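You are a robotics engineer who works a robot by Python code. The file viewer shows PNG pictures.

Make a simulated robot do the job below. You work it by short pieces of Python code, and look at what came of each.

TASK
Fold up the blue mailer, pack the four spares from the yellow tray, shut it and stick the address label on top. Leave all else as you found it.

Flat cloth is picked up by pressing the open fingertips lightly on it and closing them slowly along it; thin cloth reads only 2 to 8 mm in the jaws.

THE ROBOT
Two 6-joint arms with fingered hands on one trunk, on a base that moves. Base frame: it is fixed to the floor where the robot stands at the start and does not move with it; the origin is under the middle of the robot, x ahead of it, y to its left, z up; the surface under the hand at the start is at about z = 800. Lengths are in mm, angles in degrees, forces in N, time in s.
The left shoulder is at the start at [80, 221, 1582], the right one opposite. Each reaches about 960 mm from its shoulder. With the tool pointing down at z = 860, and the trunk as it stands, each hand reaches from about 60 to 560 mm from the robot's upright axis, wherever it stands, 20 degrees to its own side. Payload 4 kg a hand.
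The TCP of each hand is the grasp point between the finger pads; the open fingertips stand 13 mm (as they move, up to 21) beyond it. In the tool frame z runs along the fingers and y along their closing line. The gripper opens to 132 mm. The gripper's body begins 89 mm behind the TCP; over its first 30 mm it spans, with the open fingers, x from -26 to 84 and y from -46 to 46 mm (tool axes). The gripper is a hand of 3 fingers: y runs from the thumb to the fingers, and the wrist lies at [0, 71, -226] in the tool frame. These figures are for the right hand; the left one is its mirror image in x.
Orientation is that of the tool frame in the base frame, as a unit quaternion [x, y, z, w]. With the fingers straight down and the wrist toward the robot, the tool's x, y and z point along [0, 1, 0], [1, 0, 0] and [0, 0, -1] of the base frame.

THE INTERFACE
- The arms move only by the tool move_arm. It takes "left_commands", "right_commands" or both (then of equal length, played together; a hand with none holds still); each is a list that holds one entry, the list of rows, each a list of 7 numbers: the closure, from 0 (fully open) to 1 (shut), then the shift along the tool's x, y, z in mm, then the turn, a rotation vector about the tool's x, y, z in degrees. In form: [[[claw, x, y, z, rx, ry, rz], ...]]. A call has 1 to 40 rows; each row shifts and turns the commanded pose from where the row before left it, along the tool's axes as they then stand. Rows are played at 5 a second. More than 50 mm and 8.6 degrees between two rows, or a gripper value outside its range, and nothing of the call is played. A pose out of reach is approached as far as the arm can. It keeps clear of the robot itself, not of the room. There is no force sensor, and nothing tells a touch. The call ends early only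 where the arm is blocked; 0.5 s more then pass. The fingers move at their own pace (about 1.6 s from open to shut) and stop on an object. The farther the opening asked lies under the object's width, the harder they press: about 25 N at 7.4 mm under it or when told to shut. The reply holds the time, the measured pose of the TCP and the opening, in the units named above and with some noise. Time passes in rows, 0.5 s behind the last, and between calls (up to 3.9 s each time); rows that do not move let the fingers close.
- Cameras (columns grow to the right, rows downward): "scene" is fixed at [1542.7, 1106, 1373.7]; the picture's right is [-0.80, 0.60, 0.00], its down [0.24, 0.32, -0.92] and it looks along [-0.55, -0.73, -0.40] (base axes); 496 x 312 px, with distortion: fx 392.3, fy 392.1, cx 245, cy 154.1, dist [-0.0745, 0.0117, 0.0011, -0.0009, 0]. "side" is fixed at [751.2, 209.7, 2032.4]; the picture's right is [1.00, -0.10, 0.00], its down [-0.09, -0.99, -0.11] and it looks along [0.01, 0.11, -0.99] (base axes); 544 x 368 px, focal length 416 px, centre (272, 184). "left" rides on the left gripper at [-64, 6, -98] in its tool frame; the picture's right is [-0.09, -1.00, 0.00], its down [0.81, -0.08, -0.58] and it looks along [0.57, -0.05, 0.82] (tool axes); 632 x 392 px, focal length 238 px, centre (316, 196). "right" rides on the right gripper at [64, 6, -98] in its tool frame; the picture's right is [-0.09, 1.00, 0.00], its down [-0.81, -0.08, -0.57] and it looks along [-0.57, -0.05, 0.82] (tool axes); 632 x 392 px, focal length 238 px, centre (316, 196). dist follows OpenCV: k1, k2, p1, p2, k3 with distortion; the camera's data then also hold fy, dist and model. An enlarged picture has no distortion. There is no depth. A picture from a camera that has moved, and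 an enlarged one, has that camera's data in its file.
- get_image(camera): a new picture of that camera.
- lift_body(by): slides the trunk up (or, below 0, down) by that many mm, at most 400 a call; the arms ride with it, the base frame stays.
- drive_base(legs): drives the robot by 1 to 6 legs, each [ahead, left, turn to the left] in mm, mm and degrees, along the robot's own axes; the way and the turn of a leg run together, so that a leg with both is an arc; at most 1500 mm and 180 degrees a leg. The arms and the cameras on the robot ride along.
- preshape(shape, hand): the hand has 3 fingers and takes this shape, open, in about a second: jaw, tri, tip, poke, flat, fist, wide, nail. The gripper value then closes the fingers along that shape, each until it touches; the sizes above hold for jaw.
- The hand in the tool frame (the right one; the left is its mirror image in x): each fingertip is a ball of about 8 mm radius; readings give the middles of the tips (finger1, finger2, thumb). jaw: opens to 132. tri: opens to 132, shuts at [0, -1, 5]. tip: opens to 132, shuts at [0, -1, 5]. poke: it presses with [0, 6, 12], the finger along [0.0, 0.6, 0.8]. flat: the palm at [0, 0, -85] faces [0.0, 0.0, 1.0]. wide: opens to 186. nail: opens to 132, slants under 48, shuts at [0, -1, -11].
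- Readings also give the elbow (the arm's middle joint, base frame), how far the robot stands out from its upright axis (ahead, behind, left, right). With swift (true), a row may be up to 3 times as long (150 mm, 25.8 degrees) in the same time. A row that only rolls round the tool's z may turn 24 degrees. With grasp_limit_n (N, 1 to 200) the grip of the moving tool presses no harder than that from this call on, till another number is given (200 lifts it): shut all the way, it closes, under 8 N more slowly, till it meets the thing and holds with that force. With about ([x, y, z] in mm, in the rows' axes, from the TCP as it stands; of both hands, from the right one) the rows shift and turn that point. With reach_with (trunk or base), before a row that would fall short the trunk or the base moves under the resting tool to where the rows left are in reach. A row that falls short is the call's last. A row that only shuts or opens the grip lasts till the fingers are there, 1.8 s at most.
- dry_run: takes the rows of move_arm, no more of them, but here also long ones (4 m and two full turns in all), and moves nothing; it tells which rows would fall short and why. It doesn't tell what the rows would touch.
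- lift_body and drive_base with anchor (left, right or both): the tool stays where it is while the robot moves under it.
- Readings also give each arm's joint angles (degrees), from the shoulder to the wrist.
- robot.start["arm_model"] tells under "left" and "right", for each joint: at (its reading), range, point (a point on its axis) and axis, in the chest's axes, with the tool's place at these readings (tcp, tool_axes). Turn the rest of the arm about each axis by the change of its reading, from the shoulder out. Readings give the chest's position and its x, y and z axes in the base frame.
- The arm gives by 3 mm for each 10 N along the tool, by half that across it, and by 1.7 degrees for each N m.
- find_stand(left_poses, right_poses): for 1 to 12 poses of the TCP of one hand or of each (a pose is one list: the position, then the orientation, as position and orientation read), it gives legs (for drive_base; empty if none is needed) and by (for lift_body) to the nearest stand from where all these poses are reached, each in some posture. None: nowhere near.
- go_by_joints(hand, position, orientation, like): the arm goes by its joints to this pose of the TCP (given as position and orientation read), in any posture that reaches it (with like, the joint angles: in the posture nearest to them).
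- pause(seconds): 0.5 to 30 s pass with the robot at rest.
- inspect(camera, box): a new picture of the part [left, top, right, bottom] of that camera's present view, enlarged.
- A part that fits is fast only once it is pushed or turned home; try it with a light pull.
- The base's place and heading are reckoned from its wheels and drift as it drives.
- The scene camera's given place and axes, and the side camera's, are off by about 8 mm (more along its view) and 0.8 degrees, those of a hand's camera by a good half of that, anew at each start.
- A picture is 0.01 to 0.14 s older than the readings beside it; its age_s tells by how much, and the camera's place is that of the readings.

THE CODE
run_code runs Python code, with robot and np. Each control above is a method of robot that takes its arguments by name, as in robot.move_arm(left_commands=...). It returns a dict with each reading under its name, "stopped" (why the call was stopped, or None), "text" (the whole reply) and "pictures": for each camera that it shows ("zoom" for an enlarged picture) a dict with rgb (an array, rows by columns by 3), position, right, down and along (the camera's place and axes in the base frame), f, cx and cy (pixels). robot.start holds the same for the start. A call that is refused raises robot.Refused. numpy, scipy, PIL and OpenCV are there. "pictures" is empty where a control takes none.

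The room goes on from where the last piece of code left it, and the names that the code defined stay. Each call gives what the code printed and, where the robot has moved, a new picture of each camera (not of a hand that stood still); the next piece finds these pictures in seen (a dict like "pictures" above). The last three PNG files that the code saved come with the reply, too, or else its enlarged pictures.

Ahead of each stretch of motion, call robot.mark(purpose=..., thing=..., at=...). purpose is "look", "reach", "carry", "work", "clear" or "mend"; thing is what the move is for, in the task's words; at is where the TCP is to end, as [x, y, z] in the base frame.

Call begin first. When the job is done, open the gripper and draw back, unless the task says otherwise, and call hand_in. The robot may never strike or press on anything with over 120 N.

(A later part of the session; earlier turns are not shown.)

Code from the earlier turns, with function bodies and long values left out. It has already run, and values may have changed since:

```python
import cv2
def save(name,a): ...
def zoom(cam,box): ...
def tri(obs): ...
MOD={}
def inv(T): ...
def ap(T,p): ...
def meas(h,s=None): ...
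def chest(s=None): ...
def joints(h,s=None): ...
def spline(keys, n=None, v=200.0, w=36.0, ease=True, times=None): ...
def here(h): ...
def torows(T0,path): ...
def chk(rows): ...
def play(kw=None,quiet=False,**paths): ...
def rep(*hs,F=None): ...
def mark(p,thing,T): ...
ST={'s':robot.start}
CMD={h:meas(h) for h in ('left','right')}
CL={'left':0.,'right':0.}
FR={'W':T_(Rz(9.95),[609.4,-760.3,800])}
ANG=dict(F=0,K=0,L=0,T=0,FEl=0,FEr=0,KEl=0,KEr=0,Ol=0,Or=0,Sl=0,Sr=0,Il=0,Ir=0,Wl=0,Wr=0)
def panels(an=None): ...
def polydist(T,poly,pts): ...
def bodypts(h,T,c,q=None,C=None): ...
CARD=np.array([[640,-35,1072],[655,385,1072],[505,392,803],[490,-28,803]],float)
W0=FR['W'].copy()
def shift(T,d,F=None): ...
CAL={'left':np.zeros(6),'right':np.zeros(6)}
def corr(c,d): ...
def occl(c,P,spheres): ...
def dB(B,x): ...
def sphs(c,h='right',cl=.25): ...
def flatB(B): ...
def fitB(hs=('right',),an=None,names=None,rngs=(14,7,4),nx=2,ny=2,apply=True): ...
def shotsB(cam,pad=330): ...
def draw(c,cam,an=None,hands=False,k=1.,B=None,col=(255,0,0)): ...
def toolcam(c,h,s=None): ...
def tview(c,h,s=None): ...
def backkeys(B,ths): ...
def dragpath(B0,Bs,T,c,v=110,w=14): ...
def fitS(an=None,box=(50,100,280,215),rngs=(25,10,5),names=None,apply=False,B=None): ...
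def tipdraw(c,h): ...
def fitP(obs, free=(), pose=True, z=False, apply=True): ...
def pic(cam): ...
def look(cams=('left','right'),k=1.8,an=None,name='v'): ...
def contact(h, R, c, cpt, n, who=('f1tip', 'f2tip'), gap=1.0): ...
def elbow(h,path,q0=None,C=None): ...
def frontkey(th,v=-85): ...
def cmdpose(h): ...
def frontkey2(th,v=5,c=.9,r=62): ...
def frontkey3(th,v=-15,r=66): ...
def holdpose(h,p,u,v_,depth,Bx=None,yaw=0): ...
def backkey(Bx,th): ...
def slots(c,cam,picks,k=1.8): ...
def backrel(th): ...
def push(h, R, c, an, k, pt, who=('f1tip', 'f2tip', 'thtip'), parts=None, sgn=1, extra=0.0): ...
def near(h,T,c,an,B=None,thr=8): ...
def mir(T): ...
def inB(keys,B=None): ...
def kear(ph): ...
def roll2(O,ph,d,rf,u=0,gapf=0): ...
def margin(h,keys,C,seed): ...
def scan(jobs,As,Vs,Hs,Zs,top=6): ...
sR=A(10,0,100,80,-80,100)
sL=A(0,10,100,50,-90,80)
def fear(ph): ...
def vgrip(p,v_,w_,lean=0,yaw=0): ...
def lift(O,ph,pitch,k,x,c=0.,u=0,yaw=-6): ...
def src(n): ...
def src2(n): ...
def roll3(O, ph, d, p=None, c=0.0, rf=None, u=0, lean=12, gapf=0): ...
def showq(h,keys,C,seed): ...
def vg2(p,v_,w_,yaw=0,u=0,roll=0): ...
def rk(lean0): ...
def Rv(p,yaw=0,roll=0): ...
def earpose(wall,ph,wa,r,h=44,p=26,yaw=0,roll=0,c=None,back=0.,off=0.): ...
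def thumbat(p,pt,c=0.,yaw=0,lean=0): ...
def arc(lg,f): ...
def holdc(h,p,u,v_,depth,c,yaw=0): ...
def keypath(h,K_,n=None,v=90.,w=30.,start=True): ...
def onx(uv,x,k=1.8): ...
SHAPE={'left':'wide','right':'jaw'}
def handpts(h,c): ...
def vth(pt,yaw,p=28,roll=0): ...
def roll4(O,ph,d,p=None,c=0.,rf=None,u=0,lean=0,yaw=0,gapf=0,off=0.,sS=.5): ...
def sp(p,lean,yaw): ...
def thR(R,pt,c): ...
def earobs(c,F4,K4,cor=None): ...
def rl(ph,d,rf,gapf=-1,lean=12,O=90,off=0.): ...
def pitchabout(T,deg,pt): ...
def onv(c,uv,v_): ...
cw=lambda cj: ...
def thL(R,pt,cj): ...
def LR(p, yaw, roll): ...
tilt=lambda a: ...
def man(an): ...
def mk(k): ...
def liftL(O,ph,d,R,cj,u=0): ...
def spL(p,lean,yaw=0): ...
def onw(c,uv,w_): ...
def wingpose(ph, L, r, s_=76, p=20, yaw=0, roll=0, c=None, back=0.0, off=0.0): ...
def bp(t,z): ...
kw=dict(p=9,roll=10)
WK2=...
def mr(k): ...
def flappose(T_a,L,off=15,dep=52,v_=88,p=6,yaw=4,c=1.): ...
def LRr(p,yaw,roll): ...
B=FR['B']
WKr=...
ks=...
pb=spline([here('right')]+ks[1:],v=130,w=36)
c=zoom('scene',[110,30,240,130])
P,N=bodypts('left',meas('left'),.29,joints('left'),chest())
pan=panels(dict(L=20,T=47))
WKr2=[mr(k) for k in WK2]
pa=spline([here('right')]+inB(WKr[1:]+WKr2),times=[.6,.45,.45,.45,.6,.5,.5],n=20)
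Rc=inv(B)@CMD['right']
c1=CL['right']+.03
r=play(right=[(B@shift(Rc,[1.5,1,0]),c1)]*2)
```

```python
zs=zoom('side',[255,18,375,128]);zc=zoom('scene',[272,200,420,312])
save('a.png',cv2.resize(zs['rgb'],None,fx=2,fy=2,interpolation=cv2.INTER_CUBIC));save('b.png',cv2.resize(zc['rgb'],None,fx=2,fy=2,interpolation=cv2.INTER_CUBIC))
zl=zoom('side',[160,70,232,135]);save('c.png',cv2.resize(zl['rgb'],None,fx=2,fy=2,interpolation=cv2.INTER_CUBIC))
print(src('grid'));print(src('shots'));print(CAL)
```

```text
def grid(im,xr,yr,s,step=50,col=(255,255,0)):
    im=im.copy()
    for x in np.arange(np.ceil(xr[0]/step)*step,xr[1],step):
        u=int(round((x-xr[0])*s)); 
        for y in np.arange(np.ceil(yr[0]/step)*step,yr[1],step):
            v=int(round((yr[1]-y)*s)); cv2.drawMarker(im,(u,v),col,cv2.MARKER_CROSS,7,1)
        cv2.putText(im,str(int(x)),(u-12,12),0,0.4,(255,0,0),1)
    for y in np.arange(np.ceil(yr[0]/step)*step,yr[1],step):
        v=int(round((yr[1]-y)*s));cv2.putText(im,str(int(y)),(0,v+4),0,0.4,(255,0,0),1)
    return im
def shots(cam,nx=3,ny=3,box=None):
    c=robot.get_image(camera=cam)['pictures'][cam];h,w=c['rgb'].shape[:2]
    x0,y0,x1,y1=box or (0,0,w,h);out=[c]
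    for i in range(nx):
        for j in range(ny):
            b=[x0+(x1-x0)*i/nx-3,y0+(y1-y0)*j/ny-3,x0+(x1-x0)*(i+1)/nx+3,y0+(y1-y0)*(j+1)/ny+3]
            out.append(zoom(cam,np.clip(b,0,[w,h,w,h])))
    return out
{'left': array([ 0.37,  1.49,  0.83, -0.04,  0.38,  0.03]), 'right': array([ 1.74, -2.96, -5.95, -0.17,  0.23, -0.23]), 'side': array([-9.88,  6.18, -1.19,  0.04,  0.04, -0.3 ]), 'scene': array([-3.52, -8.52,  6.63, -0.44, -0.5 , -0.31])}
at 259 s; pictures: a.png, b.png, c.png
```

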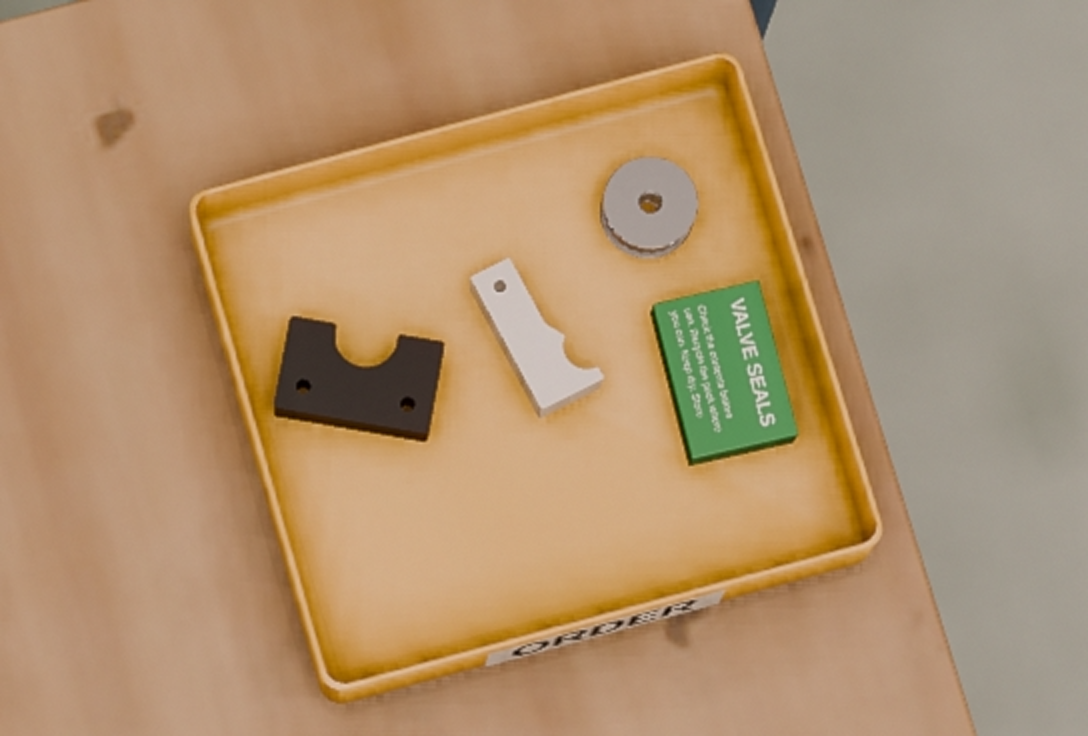

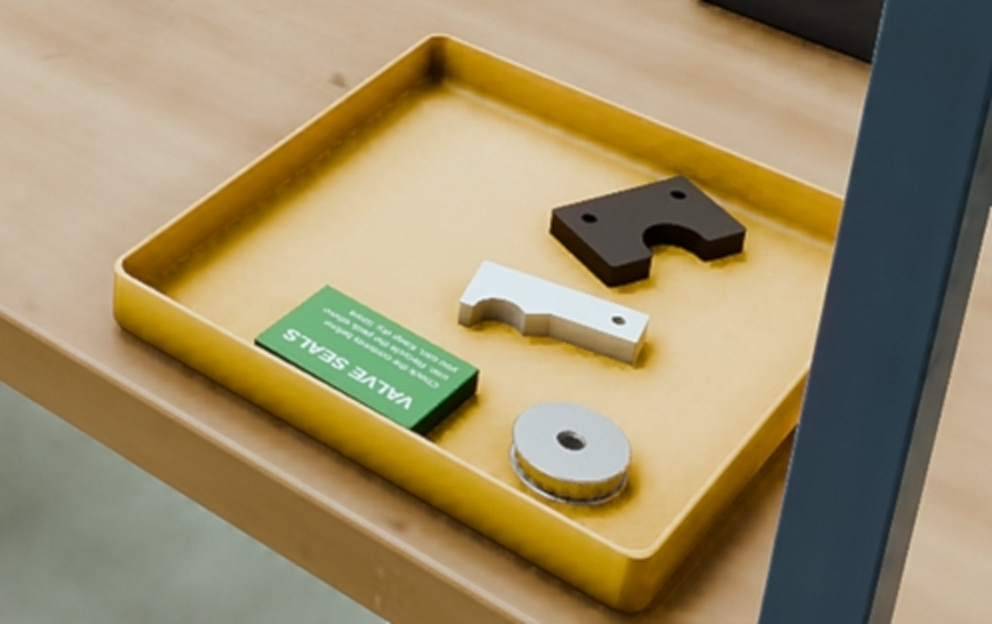

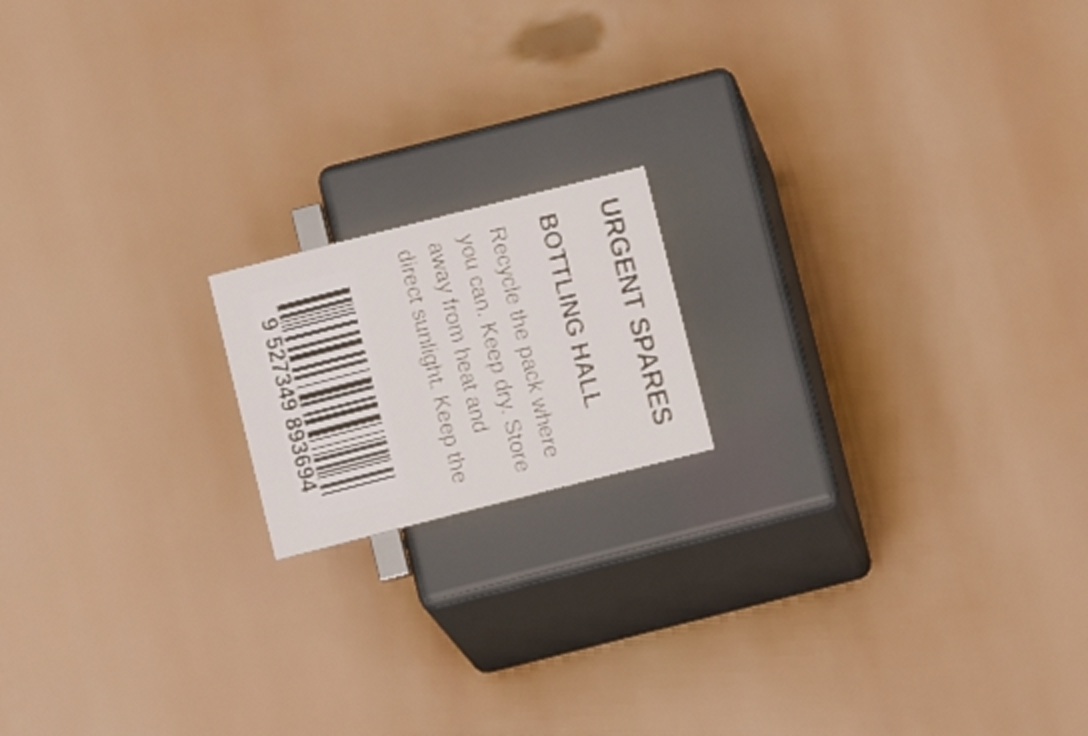

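```python
for n in ['wingpose','mr','mir','mk','inB','holdc','spline','keypath','play','here','mark','clear','near','stand','drive','look','handpts','cmdpose','meas','rep','upd']:
    try:
        print('#####',n); 
        r=src(n)
        if r: print(r)
    except Exception as e:
        try:
            r=src2(n)
            if r: print(r)
        except Exception as e2:
            print('ERR',e,e2)
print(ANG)
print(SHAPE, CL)
```

```text
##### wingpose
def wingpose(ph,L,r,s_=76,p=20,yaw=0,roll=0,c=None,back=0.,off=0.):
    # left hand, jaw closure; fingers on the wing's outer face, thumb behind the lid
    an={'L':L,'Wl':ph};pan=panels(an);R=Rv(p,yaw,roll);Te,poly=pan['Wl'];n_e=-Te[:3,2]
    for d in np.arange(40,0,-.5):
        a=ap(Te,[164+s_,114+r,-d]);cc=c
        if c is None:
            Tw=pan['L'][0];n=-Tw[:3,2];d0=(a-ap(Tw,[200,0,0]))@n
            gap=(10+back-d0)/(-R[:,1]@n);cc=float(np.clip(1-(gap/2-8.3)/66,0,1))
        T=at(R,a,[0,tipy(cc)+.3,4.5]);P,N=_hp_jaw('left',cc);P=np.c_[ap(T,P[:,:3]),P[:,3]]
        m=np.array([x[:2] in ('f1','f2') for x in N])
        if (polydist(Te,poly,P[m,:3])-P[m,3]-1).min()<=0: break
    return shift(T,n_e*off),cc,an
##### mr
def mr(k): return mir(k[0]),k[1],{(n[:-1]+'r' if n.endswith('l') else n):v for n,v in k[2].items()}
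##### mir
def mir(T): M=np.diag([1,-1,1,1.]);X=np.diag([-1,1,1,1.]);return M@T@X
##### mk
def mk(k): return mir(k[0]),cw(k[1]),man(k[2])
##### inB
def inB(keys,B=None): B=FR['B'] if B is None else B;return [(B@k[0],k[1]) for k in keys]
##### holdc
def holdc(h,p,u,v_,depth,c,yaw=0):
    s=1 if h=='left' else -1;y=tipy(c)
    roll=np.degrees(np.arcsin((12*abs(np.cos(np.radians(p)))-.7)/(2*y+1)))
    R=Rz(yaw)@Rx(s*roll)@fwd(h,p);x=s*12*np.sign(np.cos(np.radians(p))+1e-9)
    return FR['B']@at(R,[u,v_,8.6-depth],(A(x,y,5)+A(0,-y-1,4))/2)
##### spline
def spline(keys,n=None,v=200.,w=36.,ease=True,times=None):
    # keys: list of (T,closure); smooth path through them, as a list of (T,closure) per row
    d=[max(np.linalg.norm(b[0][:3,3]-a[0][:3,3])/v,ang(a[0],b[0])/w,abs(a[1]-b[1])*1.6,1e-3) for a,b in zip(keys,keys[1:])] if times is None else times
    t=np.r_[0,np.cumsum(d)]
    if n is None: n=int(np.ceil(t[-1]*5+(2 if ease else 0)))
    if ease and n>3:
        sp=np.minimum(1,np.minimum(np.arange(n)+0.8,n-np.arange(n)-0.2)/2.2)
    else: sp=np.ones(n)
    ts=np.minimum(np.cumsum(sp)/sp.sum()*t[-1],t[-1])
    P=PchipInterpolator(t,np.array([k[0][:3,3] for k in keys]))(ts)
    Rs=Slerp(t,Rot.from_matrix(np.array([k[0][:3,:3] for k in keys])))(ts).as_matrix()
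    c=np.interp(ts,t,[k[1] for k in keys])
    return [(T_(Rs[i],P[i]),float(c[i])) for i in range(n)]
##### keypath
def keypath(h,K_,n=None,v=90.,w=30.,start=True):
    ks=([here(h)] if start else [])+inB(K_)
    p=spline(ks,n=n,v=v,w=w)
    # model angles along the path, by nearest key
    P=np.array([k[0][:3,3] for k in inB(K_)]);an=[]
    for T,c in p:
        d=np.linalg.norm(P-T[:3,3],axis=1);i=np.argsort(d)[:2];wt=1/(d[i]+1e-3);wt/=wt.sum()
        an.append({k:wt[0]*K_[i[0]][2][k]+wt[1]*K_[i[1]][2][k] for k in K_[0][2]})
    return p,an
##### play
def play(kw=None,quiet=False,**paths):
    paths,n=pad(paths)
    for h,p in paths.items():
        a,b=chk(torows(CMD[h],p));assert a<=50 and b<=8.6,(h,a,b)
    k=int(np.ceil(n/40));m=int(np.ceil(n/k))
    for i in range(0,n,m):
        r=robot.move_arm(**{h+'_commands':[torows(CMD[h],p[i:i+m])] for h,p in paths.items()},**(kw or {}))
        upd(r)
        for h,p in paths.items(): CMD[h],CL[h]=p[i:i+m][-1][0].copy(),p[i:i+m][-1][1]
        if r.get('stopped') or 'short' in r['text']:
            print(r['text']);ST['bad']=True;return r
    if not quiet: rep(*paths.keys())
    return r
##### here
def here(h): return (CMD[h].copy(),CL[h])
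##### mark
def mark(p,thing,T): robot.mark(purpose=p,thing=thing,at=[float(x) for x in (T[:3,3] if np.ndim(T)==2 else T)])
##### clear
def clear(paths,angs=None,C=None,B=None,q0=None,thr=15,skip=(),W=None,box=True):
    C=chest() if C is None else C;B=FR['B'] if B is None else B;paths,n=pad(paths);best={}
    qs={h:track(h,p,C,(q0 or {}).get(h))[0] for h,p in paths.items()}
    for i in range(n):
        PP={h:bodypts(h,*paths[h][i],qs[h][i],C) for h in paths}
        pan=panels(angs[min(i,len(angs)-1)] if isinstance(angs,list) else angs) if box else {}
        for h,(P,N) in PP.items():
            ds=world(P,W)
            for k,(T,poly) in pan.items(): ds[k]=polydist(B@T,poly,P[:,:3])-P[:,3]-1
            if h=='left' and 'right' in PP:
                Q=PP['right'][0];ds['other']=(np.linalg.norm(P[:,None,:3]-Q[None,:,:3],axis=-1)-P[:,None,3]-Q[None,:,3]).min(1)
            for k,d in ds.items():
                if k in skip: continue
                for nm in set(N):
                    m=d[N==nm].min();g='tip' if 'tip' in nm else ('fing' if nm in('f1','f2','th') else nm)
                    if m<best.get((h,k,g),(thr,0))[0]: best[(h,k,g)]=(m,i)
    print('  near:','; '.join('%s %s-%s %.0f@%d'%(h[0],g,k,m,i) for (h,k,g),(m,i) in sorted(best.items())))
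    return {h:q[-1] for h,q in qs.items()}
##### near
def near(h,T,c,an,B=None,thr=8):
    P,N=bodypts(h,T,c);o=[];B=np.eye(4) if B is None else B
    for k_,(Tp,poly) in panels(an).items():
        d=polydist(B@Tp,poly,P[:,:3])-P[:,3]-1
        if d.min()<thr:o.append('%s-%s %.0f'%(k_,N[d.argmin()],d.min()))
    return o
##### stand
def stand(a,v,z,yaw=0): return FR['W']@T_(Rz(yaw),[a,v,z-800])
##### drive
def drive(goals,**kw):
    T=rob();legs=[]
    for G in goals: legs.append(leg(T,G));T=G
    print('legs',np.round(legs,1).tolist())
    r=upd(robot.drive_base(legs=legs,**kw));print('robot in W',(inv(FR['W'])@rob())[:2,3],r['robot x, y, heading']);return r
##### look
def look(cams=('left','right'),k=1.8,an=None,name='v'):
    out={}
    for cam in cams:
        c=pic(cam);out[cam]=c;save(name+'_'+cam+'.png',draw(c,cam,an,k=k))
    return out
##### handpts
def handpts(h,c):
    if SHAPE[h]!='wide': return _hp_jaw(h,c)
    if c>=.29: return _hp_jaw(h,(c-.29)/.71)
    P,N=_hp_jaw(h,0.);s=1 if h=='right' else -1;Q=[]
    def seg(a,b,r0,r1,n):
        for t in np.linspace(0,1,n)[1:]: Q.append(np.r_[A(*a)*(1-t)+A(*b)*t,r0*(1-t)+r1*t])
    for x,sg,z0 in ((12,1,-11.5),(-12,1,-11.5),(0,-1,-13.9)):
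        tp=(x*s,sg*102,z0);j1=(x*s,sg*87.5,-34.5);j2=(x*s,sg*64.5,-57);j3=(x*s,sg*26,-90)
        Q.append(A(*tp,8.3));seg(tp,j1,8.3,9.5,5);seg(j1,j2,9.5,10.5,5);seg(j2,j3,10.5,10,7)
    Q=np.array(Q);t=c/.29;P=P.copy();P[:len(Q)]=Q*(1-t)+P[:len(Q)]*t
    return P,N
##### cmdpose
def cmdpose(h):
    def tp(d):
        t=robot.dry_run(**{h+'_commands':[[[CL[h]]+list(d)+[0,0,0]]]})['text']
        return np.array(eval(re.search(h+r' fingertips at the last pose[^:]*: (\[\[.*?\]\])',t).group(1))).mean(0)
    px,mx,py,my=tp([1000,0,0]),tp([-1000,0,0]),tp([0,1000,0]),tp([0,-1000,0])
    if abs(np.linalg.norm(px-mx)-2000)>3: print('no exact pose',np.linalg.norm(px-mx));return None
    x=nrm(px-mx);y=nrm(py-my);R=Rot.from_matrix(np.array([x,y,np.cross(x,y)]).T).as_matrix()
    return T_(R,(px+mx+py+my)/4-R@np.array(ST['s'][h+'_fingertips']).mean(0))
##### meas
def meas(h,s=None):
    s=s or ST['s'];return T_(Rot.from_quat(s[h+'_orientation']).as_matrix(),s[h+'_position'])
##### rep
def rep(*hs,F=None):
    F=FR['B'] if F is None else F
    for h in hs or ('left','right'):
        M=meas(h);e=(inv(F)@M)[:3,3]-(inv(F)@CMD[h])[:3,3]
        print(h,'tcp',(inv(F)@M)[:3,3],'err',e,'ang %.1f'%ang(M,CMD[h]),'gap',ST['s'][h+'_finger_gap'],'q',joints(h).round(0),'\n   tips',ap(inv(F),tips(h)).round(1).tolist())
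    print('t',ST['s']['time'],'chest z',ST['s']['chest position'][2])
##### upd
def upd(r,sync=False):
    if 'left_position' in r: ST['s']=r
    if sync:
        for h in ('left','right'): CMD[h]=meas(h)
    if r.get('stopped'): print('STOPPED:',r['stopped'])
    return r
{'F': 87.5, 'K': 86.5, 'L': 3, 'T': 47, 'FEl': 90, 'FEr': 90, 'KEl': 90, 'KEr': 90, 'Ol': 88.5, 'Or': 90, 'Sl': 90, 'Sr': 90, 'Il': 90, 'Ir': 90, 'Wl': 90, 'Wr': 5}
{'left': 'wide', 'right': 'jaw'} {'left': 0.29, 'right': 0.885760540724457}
at 259 s; pictures: none, as the robot has not moved
```

```python
for n in ['panels','world','bodypts','_hp_jaw','Rv','LR','LRr','fwd','sp','spL','at','shift','hinge','track','ik','showq','jpath','dry','leg','arc','zoom','pic','draw','onz','tri','proj','ray','corr','fitP','ortho','grid','tipy','roll4','flappose','vth','thL']:
    try:
        print('#####',n); 
        r=src(n)
        if r: print(r)
    except Exception as e:
        try:
            r=src2(n)
            if r: print(r)
        except Exception as e2:
            print('ERR',e,e2)
rep()
```

```text
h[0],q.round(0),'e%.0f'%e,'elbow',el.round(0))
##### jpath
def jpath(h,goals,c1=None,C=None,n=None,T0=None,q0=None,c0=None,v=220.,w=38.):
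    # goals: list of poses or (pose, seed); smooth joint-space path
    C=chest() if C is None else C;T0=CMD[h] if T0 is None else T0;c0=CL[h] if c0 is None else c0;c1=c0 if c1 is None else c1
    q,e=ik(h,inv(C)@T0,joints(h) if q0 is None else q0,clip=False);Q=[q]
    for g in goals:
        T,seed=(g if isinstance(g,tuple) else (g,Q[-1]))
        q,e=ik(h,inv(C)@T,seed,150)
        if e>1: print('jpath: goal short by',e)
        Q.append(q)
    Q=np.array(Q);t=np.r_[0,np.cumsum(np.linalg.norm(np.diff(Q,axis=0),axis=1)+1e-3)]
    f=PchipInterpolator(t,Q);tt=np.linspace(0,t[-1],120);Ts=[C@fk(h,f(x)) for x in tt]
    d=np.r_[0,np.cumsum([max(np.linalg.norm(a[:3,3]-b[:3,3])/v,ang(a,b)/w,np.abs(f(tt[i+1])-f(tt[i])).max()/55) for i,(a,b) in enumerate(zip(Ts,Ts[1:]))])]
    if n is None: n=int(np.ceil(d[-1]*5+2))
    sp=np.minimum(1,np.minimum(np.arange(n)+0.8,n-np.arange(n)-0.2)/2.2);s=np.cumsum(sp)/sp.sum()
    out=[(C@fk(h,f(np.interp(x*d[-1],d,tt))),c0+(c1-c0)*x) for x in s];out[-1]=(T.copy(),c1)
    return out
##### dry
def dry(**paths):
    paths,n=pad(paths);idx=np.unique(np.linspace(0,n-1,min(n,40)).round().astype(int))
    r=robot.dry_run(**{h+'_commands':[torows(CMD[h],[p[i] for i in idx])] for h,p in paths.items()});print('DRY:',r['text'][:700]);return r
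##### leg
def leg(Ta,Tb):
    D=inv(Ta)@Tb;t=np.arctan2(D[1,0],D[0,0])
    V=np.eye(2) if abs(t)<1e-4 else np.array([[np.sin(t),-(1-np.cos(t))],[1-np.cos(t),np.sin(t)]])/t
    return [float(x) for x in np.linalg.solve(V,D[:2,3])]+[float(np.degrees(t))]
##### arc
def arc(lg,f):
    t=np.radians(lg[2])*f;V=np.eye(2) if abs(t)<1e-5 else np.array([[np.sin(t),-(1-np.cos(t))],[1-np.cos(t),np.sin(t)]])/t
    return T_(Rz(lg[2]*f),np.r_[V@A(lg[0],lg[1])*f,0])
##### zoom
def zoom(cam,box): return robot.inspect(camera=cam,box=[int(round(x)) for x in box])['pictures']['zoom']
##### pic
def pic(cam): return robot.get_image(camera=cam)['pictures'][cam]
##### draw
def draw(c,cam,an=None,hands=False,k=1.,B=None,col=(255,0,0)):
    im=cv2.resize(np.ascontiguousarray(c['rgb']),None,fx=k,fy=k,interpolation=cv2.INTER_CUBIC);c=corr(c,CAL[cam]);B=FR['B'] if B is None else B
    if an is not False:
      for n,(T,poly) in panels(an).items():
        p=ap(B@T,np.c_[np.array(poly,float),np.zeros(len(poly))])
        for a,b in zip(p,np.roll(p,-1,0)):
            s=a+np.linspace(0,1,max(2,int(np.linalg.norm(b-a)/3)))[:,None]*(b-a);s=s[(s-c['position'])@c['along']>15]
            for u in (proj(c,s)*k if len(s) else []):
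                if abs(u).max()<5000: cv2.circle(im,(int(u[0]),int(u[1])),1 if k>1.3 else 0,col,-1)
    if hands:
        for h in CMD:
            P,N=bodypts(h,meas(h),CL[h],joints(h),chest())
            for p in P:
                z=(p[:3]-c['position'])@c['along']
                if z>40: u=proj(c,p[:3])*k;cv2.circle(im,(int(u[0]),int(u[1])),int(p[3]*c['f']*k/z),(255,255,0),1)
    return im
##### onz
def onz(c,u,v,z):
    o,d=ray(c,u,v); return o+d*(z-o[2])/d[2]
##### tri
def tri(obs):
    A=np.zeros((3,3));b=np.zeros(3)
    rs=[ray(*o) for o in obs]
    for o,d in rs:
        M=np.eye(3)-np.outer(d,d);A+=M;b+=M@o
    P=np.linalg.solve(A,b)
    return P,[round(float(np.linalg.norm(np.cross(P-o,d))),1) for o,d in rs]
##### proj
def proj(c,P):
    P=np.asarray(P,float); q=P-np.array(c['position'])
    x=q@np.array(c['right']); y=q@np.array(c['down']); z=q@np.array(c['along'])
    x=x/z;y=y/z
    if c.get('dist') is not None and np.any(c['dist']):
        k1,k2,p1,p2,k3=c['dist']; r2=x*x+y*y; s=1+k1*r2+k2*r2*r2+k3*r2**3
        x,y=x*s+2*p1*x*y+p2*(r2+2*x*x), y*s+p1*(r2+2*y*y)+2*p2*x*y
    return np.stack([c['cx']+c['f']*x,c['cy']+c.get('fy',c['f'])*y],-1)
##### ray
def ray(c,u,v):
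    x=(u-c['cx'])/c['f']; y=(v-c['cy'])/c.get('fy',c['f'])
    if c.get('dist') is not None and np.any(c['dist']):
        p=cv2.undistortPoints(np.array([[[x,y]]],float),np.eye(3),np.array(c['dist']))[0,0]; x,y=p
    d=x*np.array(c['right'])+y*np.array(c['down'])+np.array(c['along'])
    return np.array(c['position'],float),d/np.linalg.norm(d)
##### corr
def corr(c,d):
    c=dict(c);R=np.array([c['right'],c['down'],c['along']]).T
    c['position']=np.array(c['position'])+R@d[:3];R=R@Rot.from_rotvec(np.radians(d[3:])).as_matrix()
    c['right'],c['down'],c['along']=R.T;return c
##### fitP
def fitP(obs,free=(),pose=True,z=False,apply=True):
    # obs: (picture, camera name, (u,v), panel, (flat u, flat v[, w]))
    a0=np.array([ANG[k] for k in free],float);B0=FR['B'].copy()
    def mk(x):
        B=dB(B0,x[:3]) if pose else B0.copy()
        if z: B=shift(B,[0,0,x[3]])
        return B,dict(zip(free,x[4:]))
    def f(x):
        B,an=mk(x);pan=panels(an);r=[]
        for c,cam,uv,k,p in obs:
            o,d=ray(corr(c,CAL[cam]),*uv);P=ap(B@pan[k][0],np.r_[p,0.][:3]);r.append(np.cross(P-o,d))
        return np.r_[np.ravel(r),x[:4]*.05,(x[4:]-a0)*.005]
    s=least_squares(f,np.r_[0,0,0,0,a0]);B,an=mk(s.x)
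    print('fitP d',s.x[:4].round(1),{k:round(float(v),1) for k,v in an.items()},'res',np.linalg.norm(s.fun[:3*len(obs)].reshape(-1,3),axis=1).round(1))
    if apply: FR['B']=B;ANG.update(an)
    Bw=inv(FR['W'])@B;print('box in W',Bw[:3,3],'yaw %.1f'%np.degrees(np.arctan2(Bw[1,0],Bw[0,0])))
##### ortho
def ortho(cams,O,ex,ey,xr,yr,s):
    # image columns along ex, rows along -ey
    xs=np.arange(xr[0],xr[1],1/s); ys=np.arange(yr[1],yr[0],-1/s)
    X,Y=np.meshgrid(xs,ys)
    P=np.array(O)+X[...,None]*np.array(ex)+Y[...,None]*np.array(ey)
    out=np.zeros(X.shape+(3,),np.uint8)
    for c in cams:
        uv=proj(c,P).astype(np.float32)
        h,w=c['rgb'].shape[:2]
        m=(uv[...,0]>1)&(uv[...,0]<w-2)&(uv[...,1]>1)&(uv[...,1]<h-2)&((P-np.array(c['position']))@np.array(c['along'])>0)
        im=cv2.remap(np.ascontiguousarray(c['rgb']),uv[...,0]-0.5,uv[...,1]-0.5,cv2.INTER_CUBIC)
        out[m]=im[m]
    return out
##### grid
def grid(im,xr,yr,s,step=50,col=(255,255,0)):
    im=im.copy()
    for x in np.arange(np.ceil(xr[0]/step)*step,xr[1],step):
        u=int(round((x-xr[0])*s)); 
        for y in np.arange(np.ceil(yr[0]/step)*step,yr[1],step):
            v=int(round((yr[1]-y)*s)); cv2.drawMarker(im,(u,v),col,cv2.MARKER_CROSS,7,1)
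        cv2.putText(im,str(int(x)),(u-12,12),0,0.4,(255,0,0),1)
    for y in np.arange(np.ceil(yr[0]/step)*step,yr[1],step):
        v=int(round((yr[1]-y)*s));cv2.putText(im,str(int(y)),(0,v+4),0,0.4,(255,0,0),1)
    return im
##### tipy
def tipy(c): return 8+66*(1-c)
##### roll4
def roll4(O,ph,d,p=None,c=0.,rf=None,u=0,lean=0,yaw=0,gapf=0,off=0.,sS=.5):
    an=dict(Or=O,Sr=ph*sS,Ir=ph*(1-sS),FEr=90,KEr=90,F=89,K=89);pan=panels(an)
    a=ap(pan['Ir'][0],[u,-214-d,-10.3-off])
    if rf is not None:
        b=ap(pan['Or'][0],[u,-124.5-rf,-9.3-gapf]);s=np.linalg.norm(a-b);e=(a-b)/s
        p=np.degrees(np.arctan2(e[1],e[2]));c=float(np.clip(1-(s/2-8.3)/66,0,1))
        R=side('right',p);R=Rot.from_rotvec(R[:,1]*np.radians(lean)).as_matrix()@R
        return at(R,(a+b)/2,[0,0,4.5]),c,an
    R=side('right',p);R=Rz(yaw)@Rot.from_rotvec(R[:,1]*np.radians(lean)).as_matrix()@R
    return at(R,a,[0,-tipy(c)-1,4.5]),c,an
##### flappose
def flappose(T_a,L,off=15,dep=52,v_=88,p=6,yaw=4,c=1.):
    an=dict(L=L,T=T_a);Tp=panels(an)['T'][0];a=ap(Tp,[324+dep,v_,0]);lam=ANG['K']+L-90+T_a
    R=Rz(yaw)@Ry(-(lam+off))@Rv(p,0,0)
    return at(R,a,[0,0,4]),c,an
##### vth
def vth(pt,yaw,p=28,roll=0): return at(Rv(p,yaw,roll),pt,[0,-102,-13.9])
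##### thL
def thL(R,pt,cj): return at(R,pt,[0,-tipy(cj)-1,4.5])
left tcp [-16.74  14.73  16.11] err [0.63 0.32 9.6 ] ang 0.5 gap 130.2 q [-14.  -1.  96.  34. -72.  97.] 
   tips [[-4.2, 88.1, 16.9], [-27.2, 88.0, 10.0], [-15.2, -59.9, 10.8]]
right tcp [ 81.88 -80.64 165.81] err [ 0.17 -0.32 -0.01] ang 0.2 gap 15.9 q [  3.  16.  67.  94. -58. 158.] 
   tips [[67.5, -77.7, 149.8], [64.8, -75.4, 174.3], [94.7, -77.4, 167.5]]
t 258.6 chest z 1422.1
at 259 s; pictures: none, as the robot has not moved
```

```python
o=look(('left','right'),an=dict(ANG,Wr=162))
z=zoom('scene',[110,30,240,130]);save('v_scene.png',z['rgb'])
```

```text
at 259 s; pictures: v_left.png, v_right.png, v_scene.png
```

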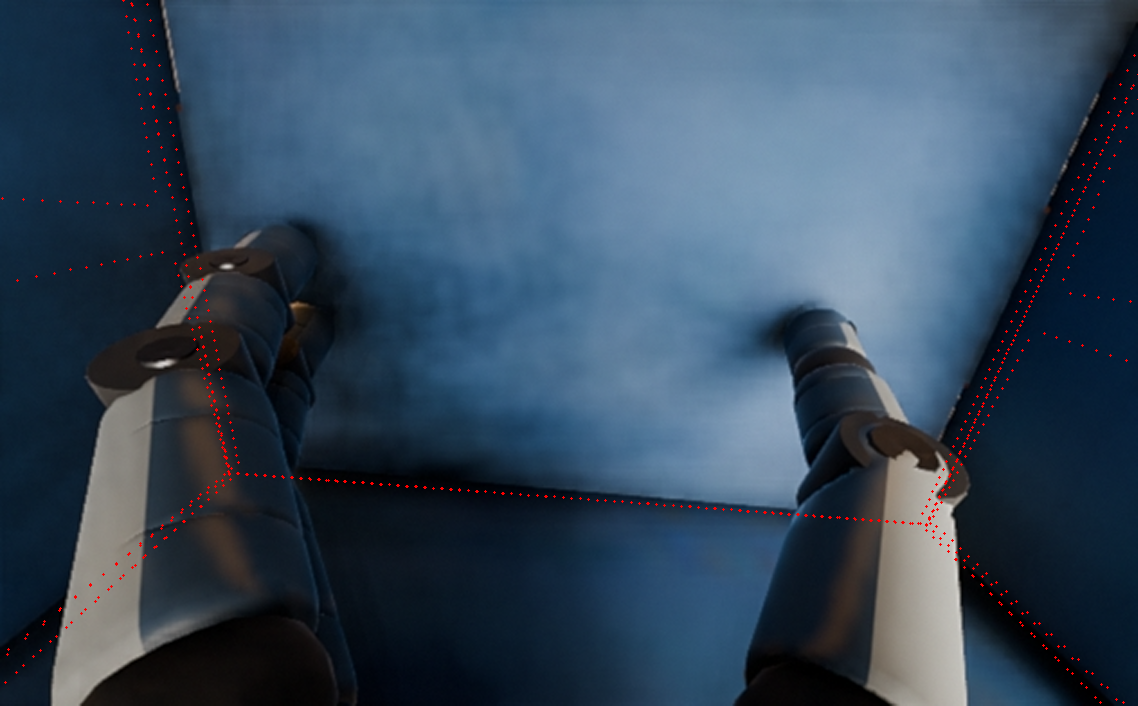

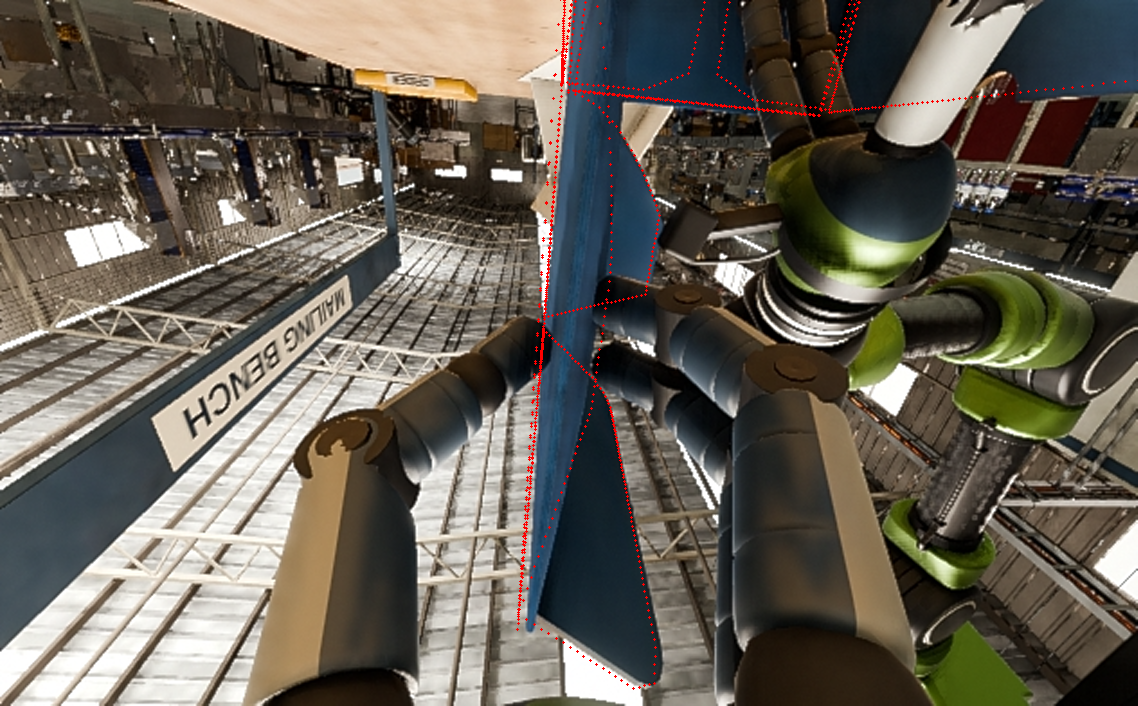

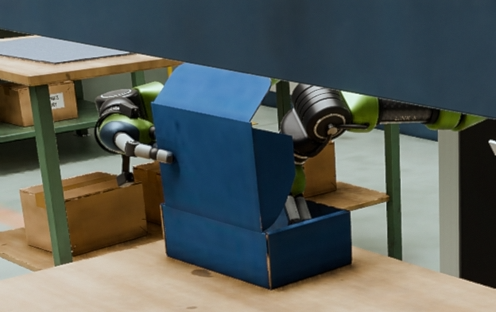

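```python
for n in ['panels','world','bodypts','_hp_jaw','Rv','LR','LRr','fwd','side','sp','spL','at','shift','hinge','track','ik','showq']:
    try:
        print('#####',n); 
        r=src(n)
        if r: print(r)
    except Exception as e:
        try:
            r=src2(n)
            if r: print(r)
        except Exception as e2:
            print('ERR',e,e2)
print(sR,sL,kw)
```

```text
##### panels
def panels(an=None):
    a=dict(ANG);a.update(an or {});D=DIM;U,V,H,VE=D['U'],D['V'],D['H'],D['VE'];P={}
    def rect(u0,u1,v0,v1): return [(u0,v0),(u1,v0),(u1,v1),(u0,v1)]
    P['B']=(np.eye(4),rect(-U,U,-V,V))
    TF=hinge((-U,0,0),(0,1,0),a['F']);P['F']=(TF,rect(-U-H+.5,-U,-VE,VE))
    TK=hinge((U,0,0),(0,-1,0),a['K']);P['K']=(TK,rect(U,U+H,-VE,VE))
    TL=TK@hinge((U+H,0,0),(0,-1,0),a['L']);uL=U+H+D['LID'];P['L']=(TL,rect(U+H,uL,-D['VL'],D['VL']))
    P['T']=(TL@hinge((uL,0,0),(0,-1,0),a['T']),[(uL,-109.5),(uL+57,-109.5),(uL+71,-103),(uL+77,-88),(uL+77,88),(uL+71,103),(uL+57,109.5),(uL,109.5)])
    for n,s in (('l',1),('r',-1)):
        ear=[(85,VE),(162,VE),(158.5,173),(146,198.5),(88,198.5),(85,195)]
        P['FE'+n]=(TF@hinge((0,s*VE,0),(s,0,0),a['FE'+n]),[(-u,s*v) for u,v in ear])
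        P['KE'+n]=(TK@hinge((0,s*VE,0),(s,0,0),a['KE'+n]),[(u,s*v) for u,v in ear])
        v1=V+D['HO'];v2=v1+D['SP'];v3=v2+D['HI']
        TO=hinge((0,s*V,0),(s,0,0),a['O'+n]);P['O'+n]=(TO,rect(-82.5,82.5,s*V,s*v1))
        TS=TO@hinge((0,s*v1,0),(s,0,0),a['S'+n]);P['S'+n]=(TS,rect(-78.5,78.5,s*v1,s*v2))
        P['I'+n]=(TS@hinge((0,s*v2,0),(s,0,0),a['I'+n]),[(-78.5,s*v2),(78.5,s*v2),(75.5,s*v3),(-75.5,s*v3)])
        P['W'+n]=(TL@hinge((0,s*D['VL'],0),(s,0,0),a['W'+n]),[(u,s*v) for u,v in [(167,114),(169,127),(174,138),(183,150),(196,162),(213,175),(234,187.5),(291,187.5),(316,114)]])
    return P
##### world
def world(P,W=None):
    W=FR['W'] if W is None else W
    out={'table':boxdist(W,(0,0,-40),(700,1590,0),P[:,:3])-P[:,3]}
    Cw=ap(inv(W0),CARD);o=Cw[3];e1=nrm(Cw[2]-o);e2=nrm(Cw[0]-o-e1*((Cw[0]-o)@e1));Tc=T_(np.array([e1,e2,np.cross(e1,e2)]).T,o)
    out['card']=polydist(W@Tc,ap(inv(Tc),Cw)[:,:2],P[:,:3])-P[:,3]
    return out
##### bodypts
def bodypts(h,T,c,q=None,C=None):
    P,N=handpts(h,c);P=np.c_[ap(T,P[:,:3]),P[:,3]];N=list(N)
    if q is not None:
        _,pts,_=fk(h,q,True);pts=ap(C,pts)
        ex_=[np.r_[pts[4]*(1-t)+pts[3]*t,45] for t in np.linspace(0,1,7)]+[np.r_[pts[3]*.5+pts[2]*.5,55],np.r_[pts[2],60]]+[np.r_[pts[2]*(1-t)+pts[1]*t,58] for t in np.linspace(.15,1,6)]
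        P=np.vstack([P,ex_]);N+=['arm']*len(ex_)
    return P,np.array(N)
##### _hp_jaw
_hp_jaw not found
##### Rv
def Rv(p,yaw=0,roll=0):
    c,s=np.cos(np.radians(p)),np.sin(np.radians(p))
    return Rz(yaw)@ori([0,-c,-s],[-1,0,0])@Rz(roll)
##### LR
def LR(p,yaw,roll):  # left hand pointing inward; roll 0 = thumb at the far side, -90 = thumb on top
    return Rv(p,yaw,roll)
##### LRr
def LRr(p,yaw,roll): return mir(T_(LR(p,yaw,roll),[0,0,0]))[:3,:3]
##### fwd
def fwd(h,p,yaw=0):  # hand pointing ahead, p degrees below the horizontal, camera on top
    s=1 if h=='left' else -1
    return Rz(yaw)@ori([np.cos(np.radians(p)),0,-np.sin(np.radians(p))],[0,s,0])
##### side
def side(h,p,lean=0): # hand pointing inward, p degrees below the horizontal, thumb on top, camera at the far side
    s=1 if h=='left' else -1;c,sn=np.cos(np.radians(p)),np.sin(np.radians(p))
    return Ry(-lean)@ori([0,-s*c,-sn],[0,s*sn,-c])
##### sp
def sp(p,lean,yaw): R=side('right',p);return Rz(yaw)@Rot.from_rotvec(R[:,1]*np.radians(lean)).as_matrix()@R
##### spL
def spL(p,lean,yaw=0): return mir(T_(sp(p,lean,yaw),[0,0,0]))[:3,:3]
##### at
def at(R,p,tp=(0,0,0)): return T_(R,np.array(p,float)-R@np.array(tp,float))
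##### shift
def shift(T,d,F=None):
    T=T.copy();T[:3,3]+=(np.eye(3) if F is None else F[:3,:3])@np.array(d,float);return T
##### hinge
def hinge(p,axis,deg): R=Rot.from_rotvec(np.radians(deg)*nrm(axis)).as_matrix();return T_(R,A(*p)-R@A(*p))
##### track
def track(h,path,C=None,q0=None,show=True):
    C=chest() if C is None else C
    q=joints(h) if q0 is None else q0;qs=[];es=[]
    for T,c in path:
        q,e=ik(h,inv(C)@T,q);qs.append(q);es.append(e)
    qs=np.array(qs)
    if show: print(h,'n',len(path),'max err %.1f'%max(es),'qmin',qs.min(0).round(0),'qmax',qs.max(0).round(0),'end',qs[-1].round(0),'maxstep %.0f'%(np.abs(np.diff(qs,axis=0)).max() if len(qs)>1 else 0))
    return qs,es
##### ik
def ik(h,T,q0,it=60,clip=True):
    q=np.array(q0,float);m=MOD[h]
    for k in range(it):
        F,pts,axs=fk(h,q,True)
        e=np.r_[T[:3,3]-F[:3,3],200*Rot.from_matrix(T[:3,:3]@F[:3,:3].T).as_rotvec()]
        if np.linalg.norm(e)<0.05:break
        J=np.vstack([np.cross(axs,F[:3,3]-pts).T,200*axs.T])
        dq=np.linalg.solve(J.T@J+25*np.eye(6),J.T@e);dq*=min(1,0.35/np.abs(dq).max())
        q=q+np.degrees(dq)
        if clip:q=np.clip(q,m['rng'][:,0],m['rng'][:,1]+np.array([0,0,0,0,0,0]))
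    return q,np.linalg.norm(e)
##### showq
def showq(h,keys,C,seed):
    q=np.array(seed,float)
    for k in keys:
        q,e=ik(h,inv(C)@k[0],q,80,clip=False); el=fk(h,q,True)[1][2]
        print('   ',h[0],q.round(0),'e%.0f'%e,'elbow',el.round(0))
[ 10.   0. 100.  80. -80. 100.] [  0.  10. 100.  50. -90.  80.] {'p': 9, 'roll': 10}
at 259 s; pictures: none, as the robot has not moved
```

```python
cs=corr(zs,CAL['side']);cc_=corr(zc,CAL['scene']);cl=corr(zl,CAL['side'])
print(zs['rgb'].shape,zc['rgb'].shape,zl['rgb'].shape)
Wi=inv(FR['W'])
def tw(a,b):
    P,r=tri([(cs,a[0]/2,a[1]/2),(cc_,b[0]/2,b[1]/2)]);return ap(Wi,P).round(1),r
print('pulley',tw((650,203),(571,440)))
print('lever hole',tw((499,286),(618,320)))
for a in [(303,386),(408,404)]:
    for b in [(589,218),(678,195)]: print('br hole',a,b,tw(a,b))
for a in [(197,193),(735,57),(882,540),(332,688)]:
    for b in [(440,36),(117,265),(640,555)]:
        r=tw(a,b)
        if max(r[1])<12: print('tray',a,b,r)
for a in [(654,304),(759,281),(795,436),(692,459)]:
    for b in [(329,286),(479,371),(412,428),(255,340)]:
        r=tw(a,b)
        if max(r[1])<8: print('green',a,b,r)
for a in [(290,317),(444,342),(427,433),(274,408)]:
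    for b in [(553,210),(682,176),(746,229),(612,268)]:
        r=tw(a,b)
        if max(r[1])<8: print('br',a,b,r)
for a in [(471,276),(511,259),(603,375),(542,408)]:
    for b in [(484,261),(460,300),(650,316),(636,343)]:
        r=tw(a,b)
        if max(r[1])<8: print('lever',a,b,r)
save('a.png',cv2.resize(zs['rgb'],None,fx=2,fy=2,interpolation=cv2.INTER_CUBIC));save('b.png',cv2.resize(zc['rgb'],None,fx=2,fy=2,interpolation=cv2.INTER_CUBIC));save('c.png',cv2.resize(zl['rgb'],None,fx=2,fy=2,interpolation=cv2.INTER_CUBIC))
```

```text
(368, 544, 3) (312, 496, 3) (368, 544, 3)
pulley (array([ 609.7, 1405.4,   16.9]), [1.1, 1.1])
lever hole (array([ 532.5, 1385.3,   17.2]), [1.1, 1.1])
br hole (303, 386) (589, 218) (array([ 445. , 1349.8,    5.5]), [20.5, 20.5])
br hole (303, 386) (678, 195) (array([ 433.9, 1363.5,   16.9]), [0.7, 0.7])
br hole (408, 404) (589, 218) (array([ 477.5, 1342.9,   17.2]), [0.7, 0.7])
br hole (408, 404) (678, 195) (array([ 467.1, 1356.3,   29.7]), [18.4, 18.4])
tray (735, 57) (640, 555) (array([ 661.8, 1456.6,   31.6]), [0.4, 0.4])
tray (882, 540) (117, 265) (array([ 661.8, 1223.6,   31.2]), [0.2, 0.2])
tray (332, 688) (440, 36) (array([ 407.9, 1223.1,   28.9]), [0.5, 0.5])
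green (654, 304) (479, 371) (array([ 598.4, 1359.3,   16.1]), [1.0, 1.0])
green (759, 281) (412, 428) (array([ 646.8, 1357.6,   17.3]), [0.2, 0.2])
green (795, 436) (255, 340) (array([ 643.3, 1283.2,   15.1]), [1.2, 1.2])
green (692, 459) (329, 286) (array([ 594.7, 1285.4,   15.8]), [0.5, 0.5])
br (290, 317) (746, 229) (array([ 436.7, 1396.4,   16.8]), [0.7, 0.7])
br (444, 342) (612, 268) (array([ 501.4, 1366.7,   16.2]), [1.1, 1.1])
br (427, 433) (553, 210) (array([ 482.2, 1328. ,   16.5]), [0.5, 0.5])
br (274, 408) (682, 176) (array([ 418.4, 1357.6,   16.3]), [0.3, 0.3])
lever (471, 276) (650, 316) (array([ 521.3, 1393.4,   17.2]), [0.8, 0.8])
lever (471, 276) (636, 343) (array([ 525. , 1394.5,    6.3]), [4.3, 4.3])
lever (511, 259) (650, 316) (array([ 537.3, 1395.7,   27.6]), [2.8, 2.8])
lever (511, 259) (636, 343) (array([ 541. , 1396.8,   16.9]), [0.5, 0.5])
lever (603, 375) (484, 261) (array([ 560.3, 1331.5,   33.8]), [4.0, 4.0])
lever (603, 375) (460, 300) (array([ 566.6, 1332.2,   17.9]), [1.4, 1.4])
lever (542, 408) (484, 261) (array([ 535.8, 1325.1,   16.9]), [1.0, 1.0])
lever (542, 408) (460, 300) (array([ 542. , 1325.7,    0.4]), [6.7, 6.7])
at 259 s; pictures: a.png, b.png, c.png
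```

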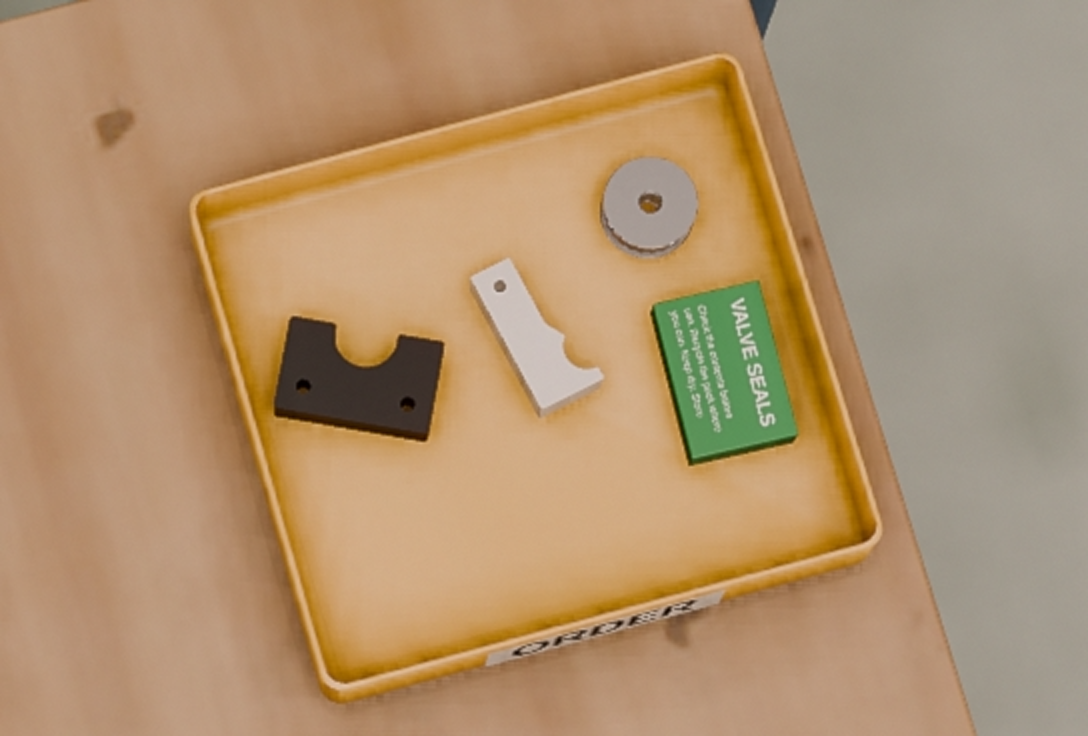

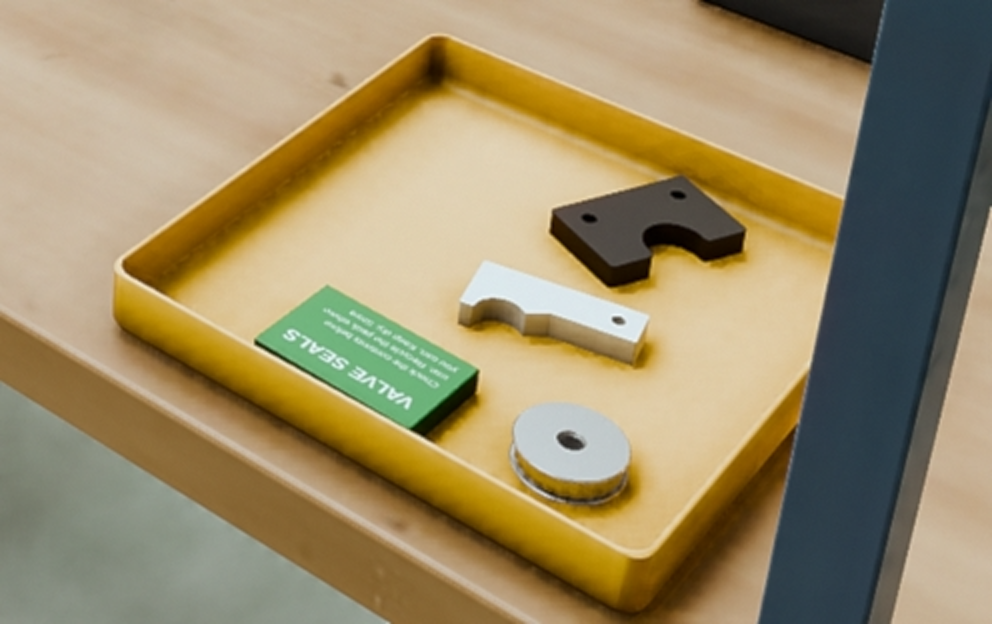

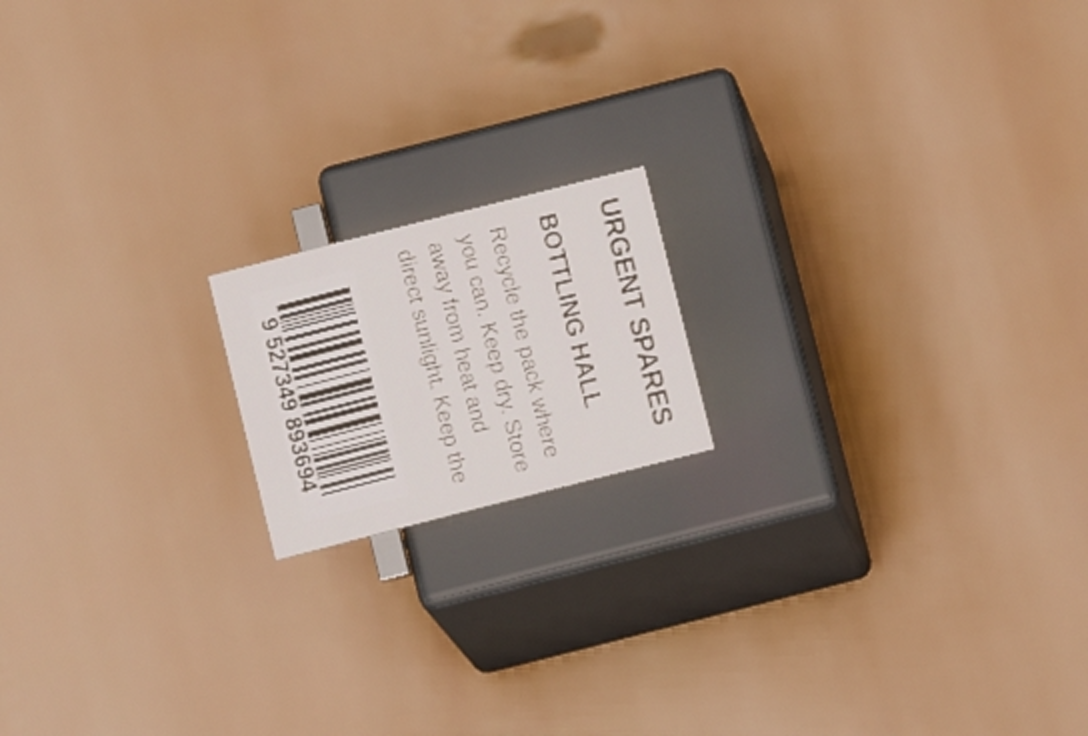

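```python
s1=pic('scene');s2=pic('side')
save('a.png',cv2.resize(s1['rgb'],None,fx=2.4,fy=2.4,interpolation=cv2.INTER_CUBIC));save('b.png',cv2.resize(s2['rgb'],None,fx=2.2,fy=2.2,interpolation=cv2.INTER_CUBIC))
print({k:v for k,v in ST['s'].items() if k not in('pictures','text')})
print(FR['W'],W0,CARD,inv(FR['W'])@chest())
print(MOD['left'])
```

```text
{'stopped': None, 'time': 258.6, 'left_position': [709.0, -525.7, 816.9], 'left_orientation': [-0.118, 0.984, 0.028, 0.129], 'left_finger_gap': 130.2, 'left_shape': 'wide', 'left_fingertips': [[-12.0, 73.3, 4.3], [12.0, 73.1, 5.0], [-0.4, -74.7, 3.7]], 'left_joint angles': [-13.9, -1.2, 0.0, 95.8, 34.5, -71.6, 97.2], 'left_elbow': [294.3, -456.7, 1044.1], 'right_position': [827.4, -595.0, 966.6], 'right_orientation': [0.636, -0.416, -0.475, -0.443], 'right_finger_gap': 15.9, 'right_shape': 'jaw', 'right_fingertips': [[12.7, 16.8, 5.4], [-12.0, 15.2, 3.9], [0.0, -13.0, 2.9]], 'right_joint angles': [3.4, 15.8, 0.0, 66.9, 93.9, -57.6, 158.4], 'right_elbow': [482.4, -871.3, 1072.6], "right joints allow a turn about the tool's z of": [10.0, -70.0], 'trunk travel left (down, up)': [-674.0, 166.0], 'robot x, y, heading': [224.7, -684.7, 10.5], 'stands out': [671.0, 290.0, 307.0, 306.0], 'chest position': [225.5, -687.0, 1422.1], 'chest axes': [[0.9832, 0.1825, -0.0002], [-0.1825, 0.9832, 0.0006], [0.0003, -0.0005, 1.0]]}
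[[   0.98   -0.17    0.    614.1 ]
 [   0.17    0.98    0.   -752.37]
 [   0.      0.      1.    800.  ]
 [   0.      0.      0.      1.  ]] [[   0.98   -0.17    0.    609.4 ]
 [   0.17    0.98    0.   -760.3 ]
 [   0.      0.      1.    800.  ]
 [   0.      0.      0.      1.  ]] [[ 640.  -35. 1072.]
 [ 655.  385. 1072.]
 [ 505.  392.  803.]
 [ 490.  -28.  803.]] [[   1.     -0.01    0.   -371.46]
 [   0.01    1.     -0.    131.53]
 [  -0.      0.      1.    622.1 ]
 [   0.      0.      0.      1.  ]]
{'ax': array([[-0.  , -0.  ,  1.  ],
       [ 0.88, -0.47,  0.  ],
       [ 0.88, -0.47,  0.  ],
       [-0.47, -0.88, -0.09],
       [ 0.73, -0.32, -0.61],
       [ 0.64, -0.  ,  0.77]]), 'pt': array([[  75.3,  217.4,  104.4],
       [  75.6,  217.7,    0.8],
       [ 184.5,  421.8, -296.7],
       [ 237.2,  521.1, -324.5],
       [ 345.8,  725.7, -303.2],
       [ 301. ,  725.9, -357. ]]), 'at': array([  62.04,   31.92,   63.16,  -37.54, -111.53,  -71.04]), 'rng': array([[-107.,  107.],
       [ -66.,  124.],
       [   2.,  147.],
       [-164.,  164.],
       [-115.,  115.],
       [-172.,  172.]]), 'T0': array([[  -0. ,    1. ,    0. ,  276.1],
       [   1. ,    0. ,    0. ,  726.4],
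       [   0. ,    0. ,   -1. , -529.1],
       [   0. ,    0. ,    0. ,    1. ]])}
at 259 s; pictures: a.png, b.png
```

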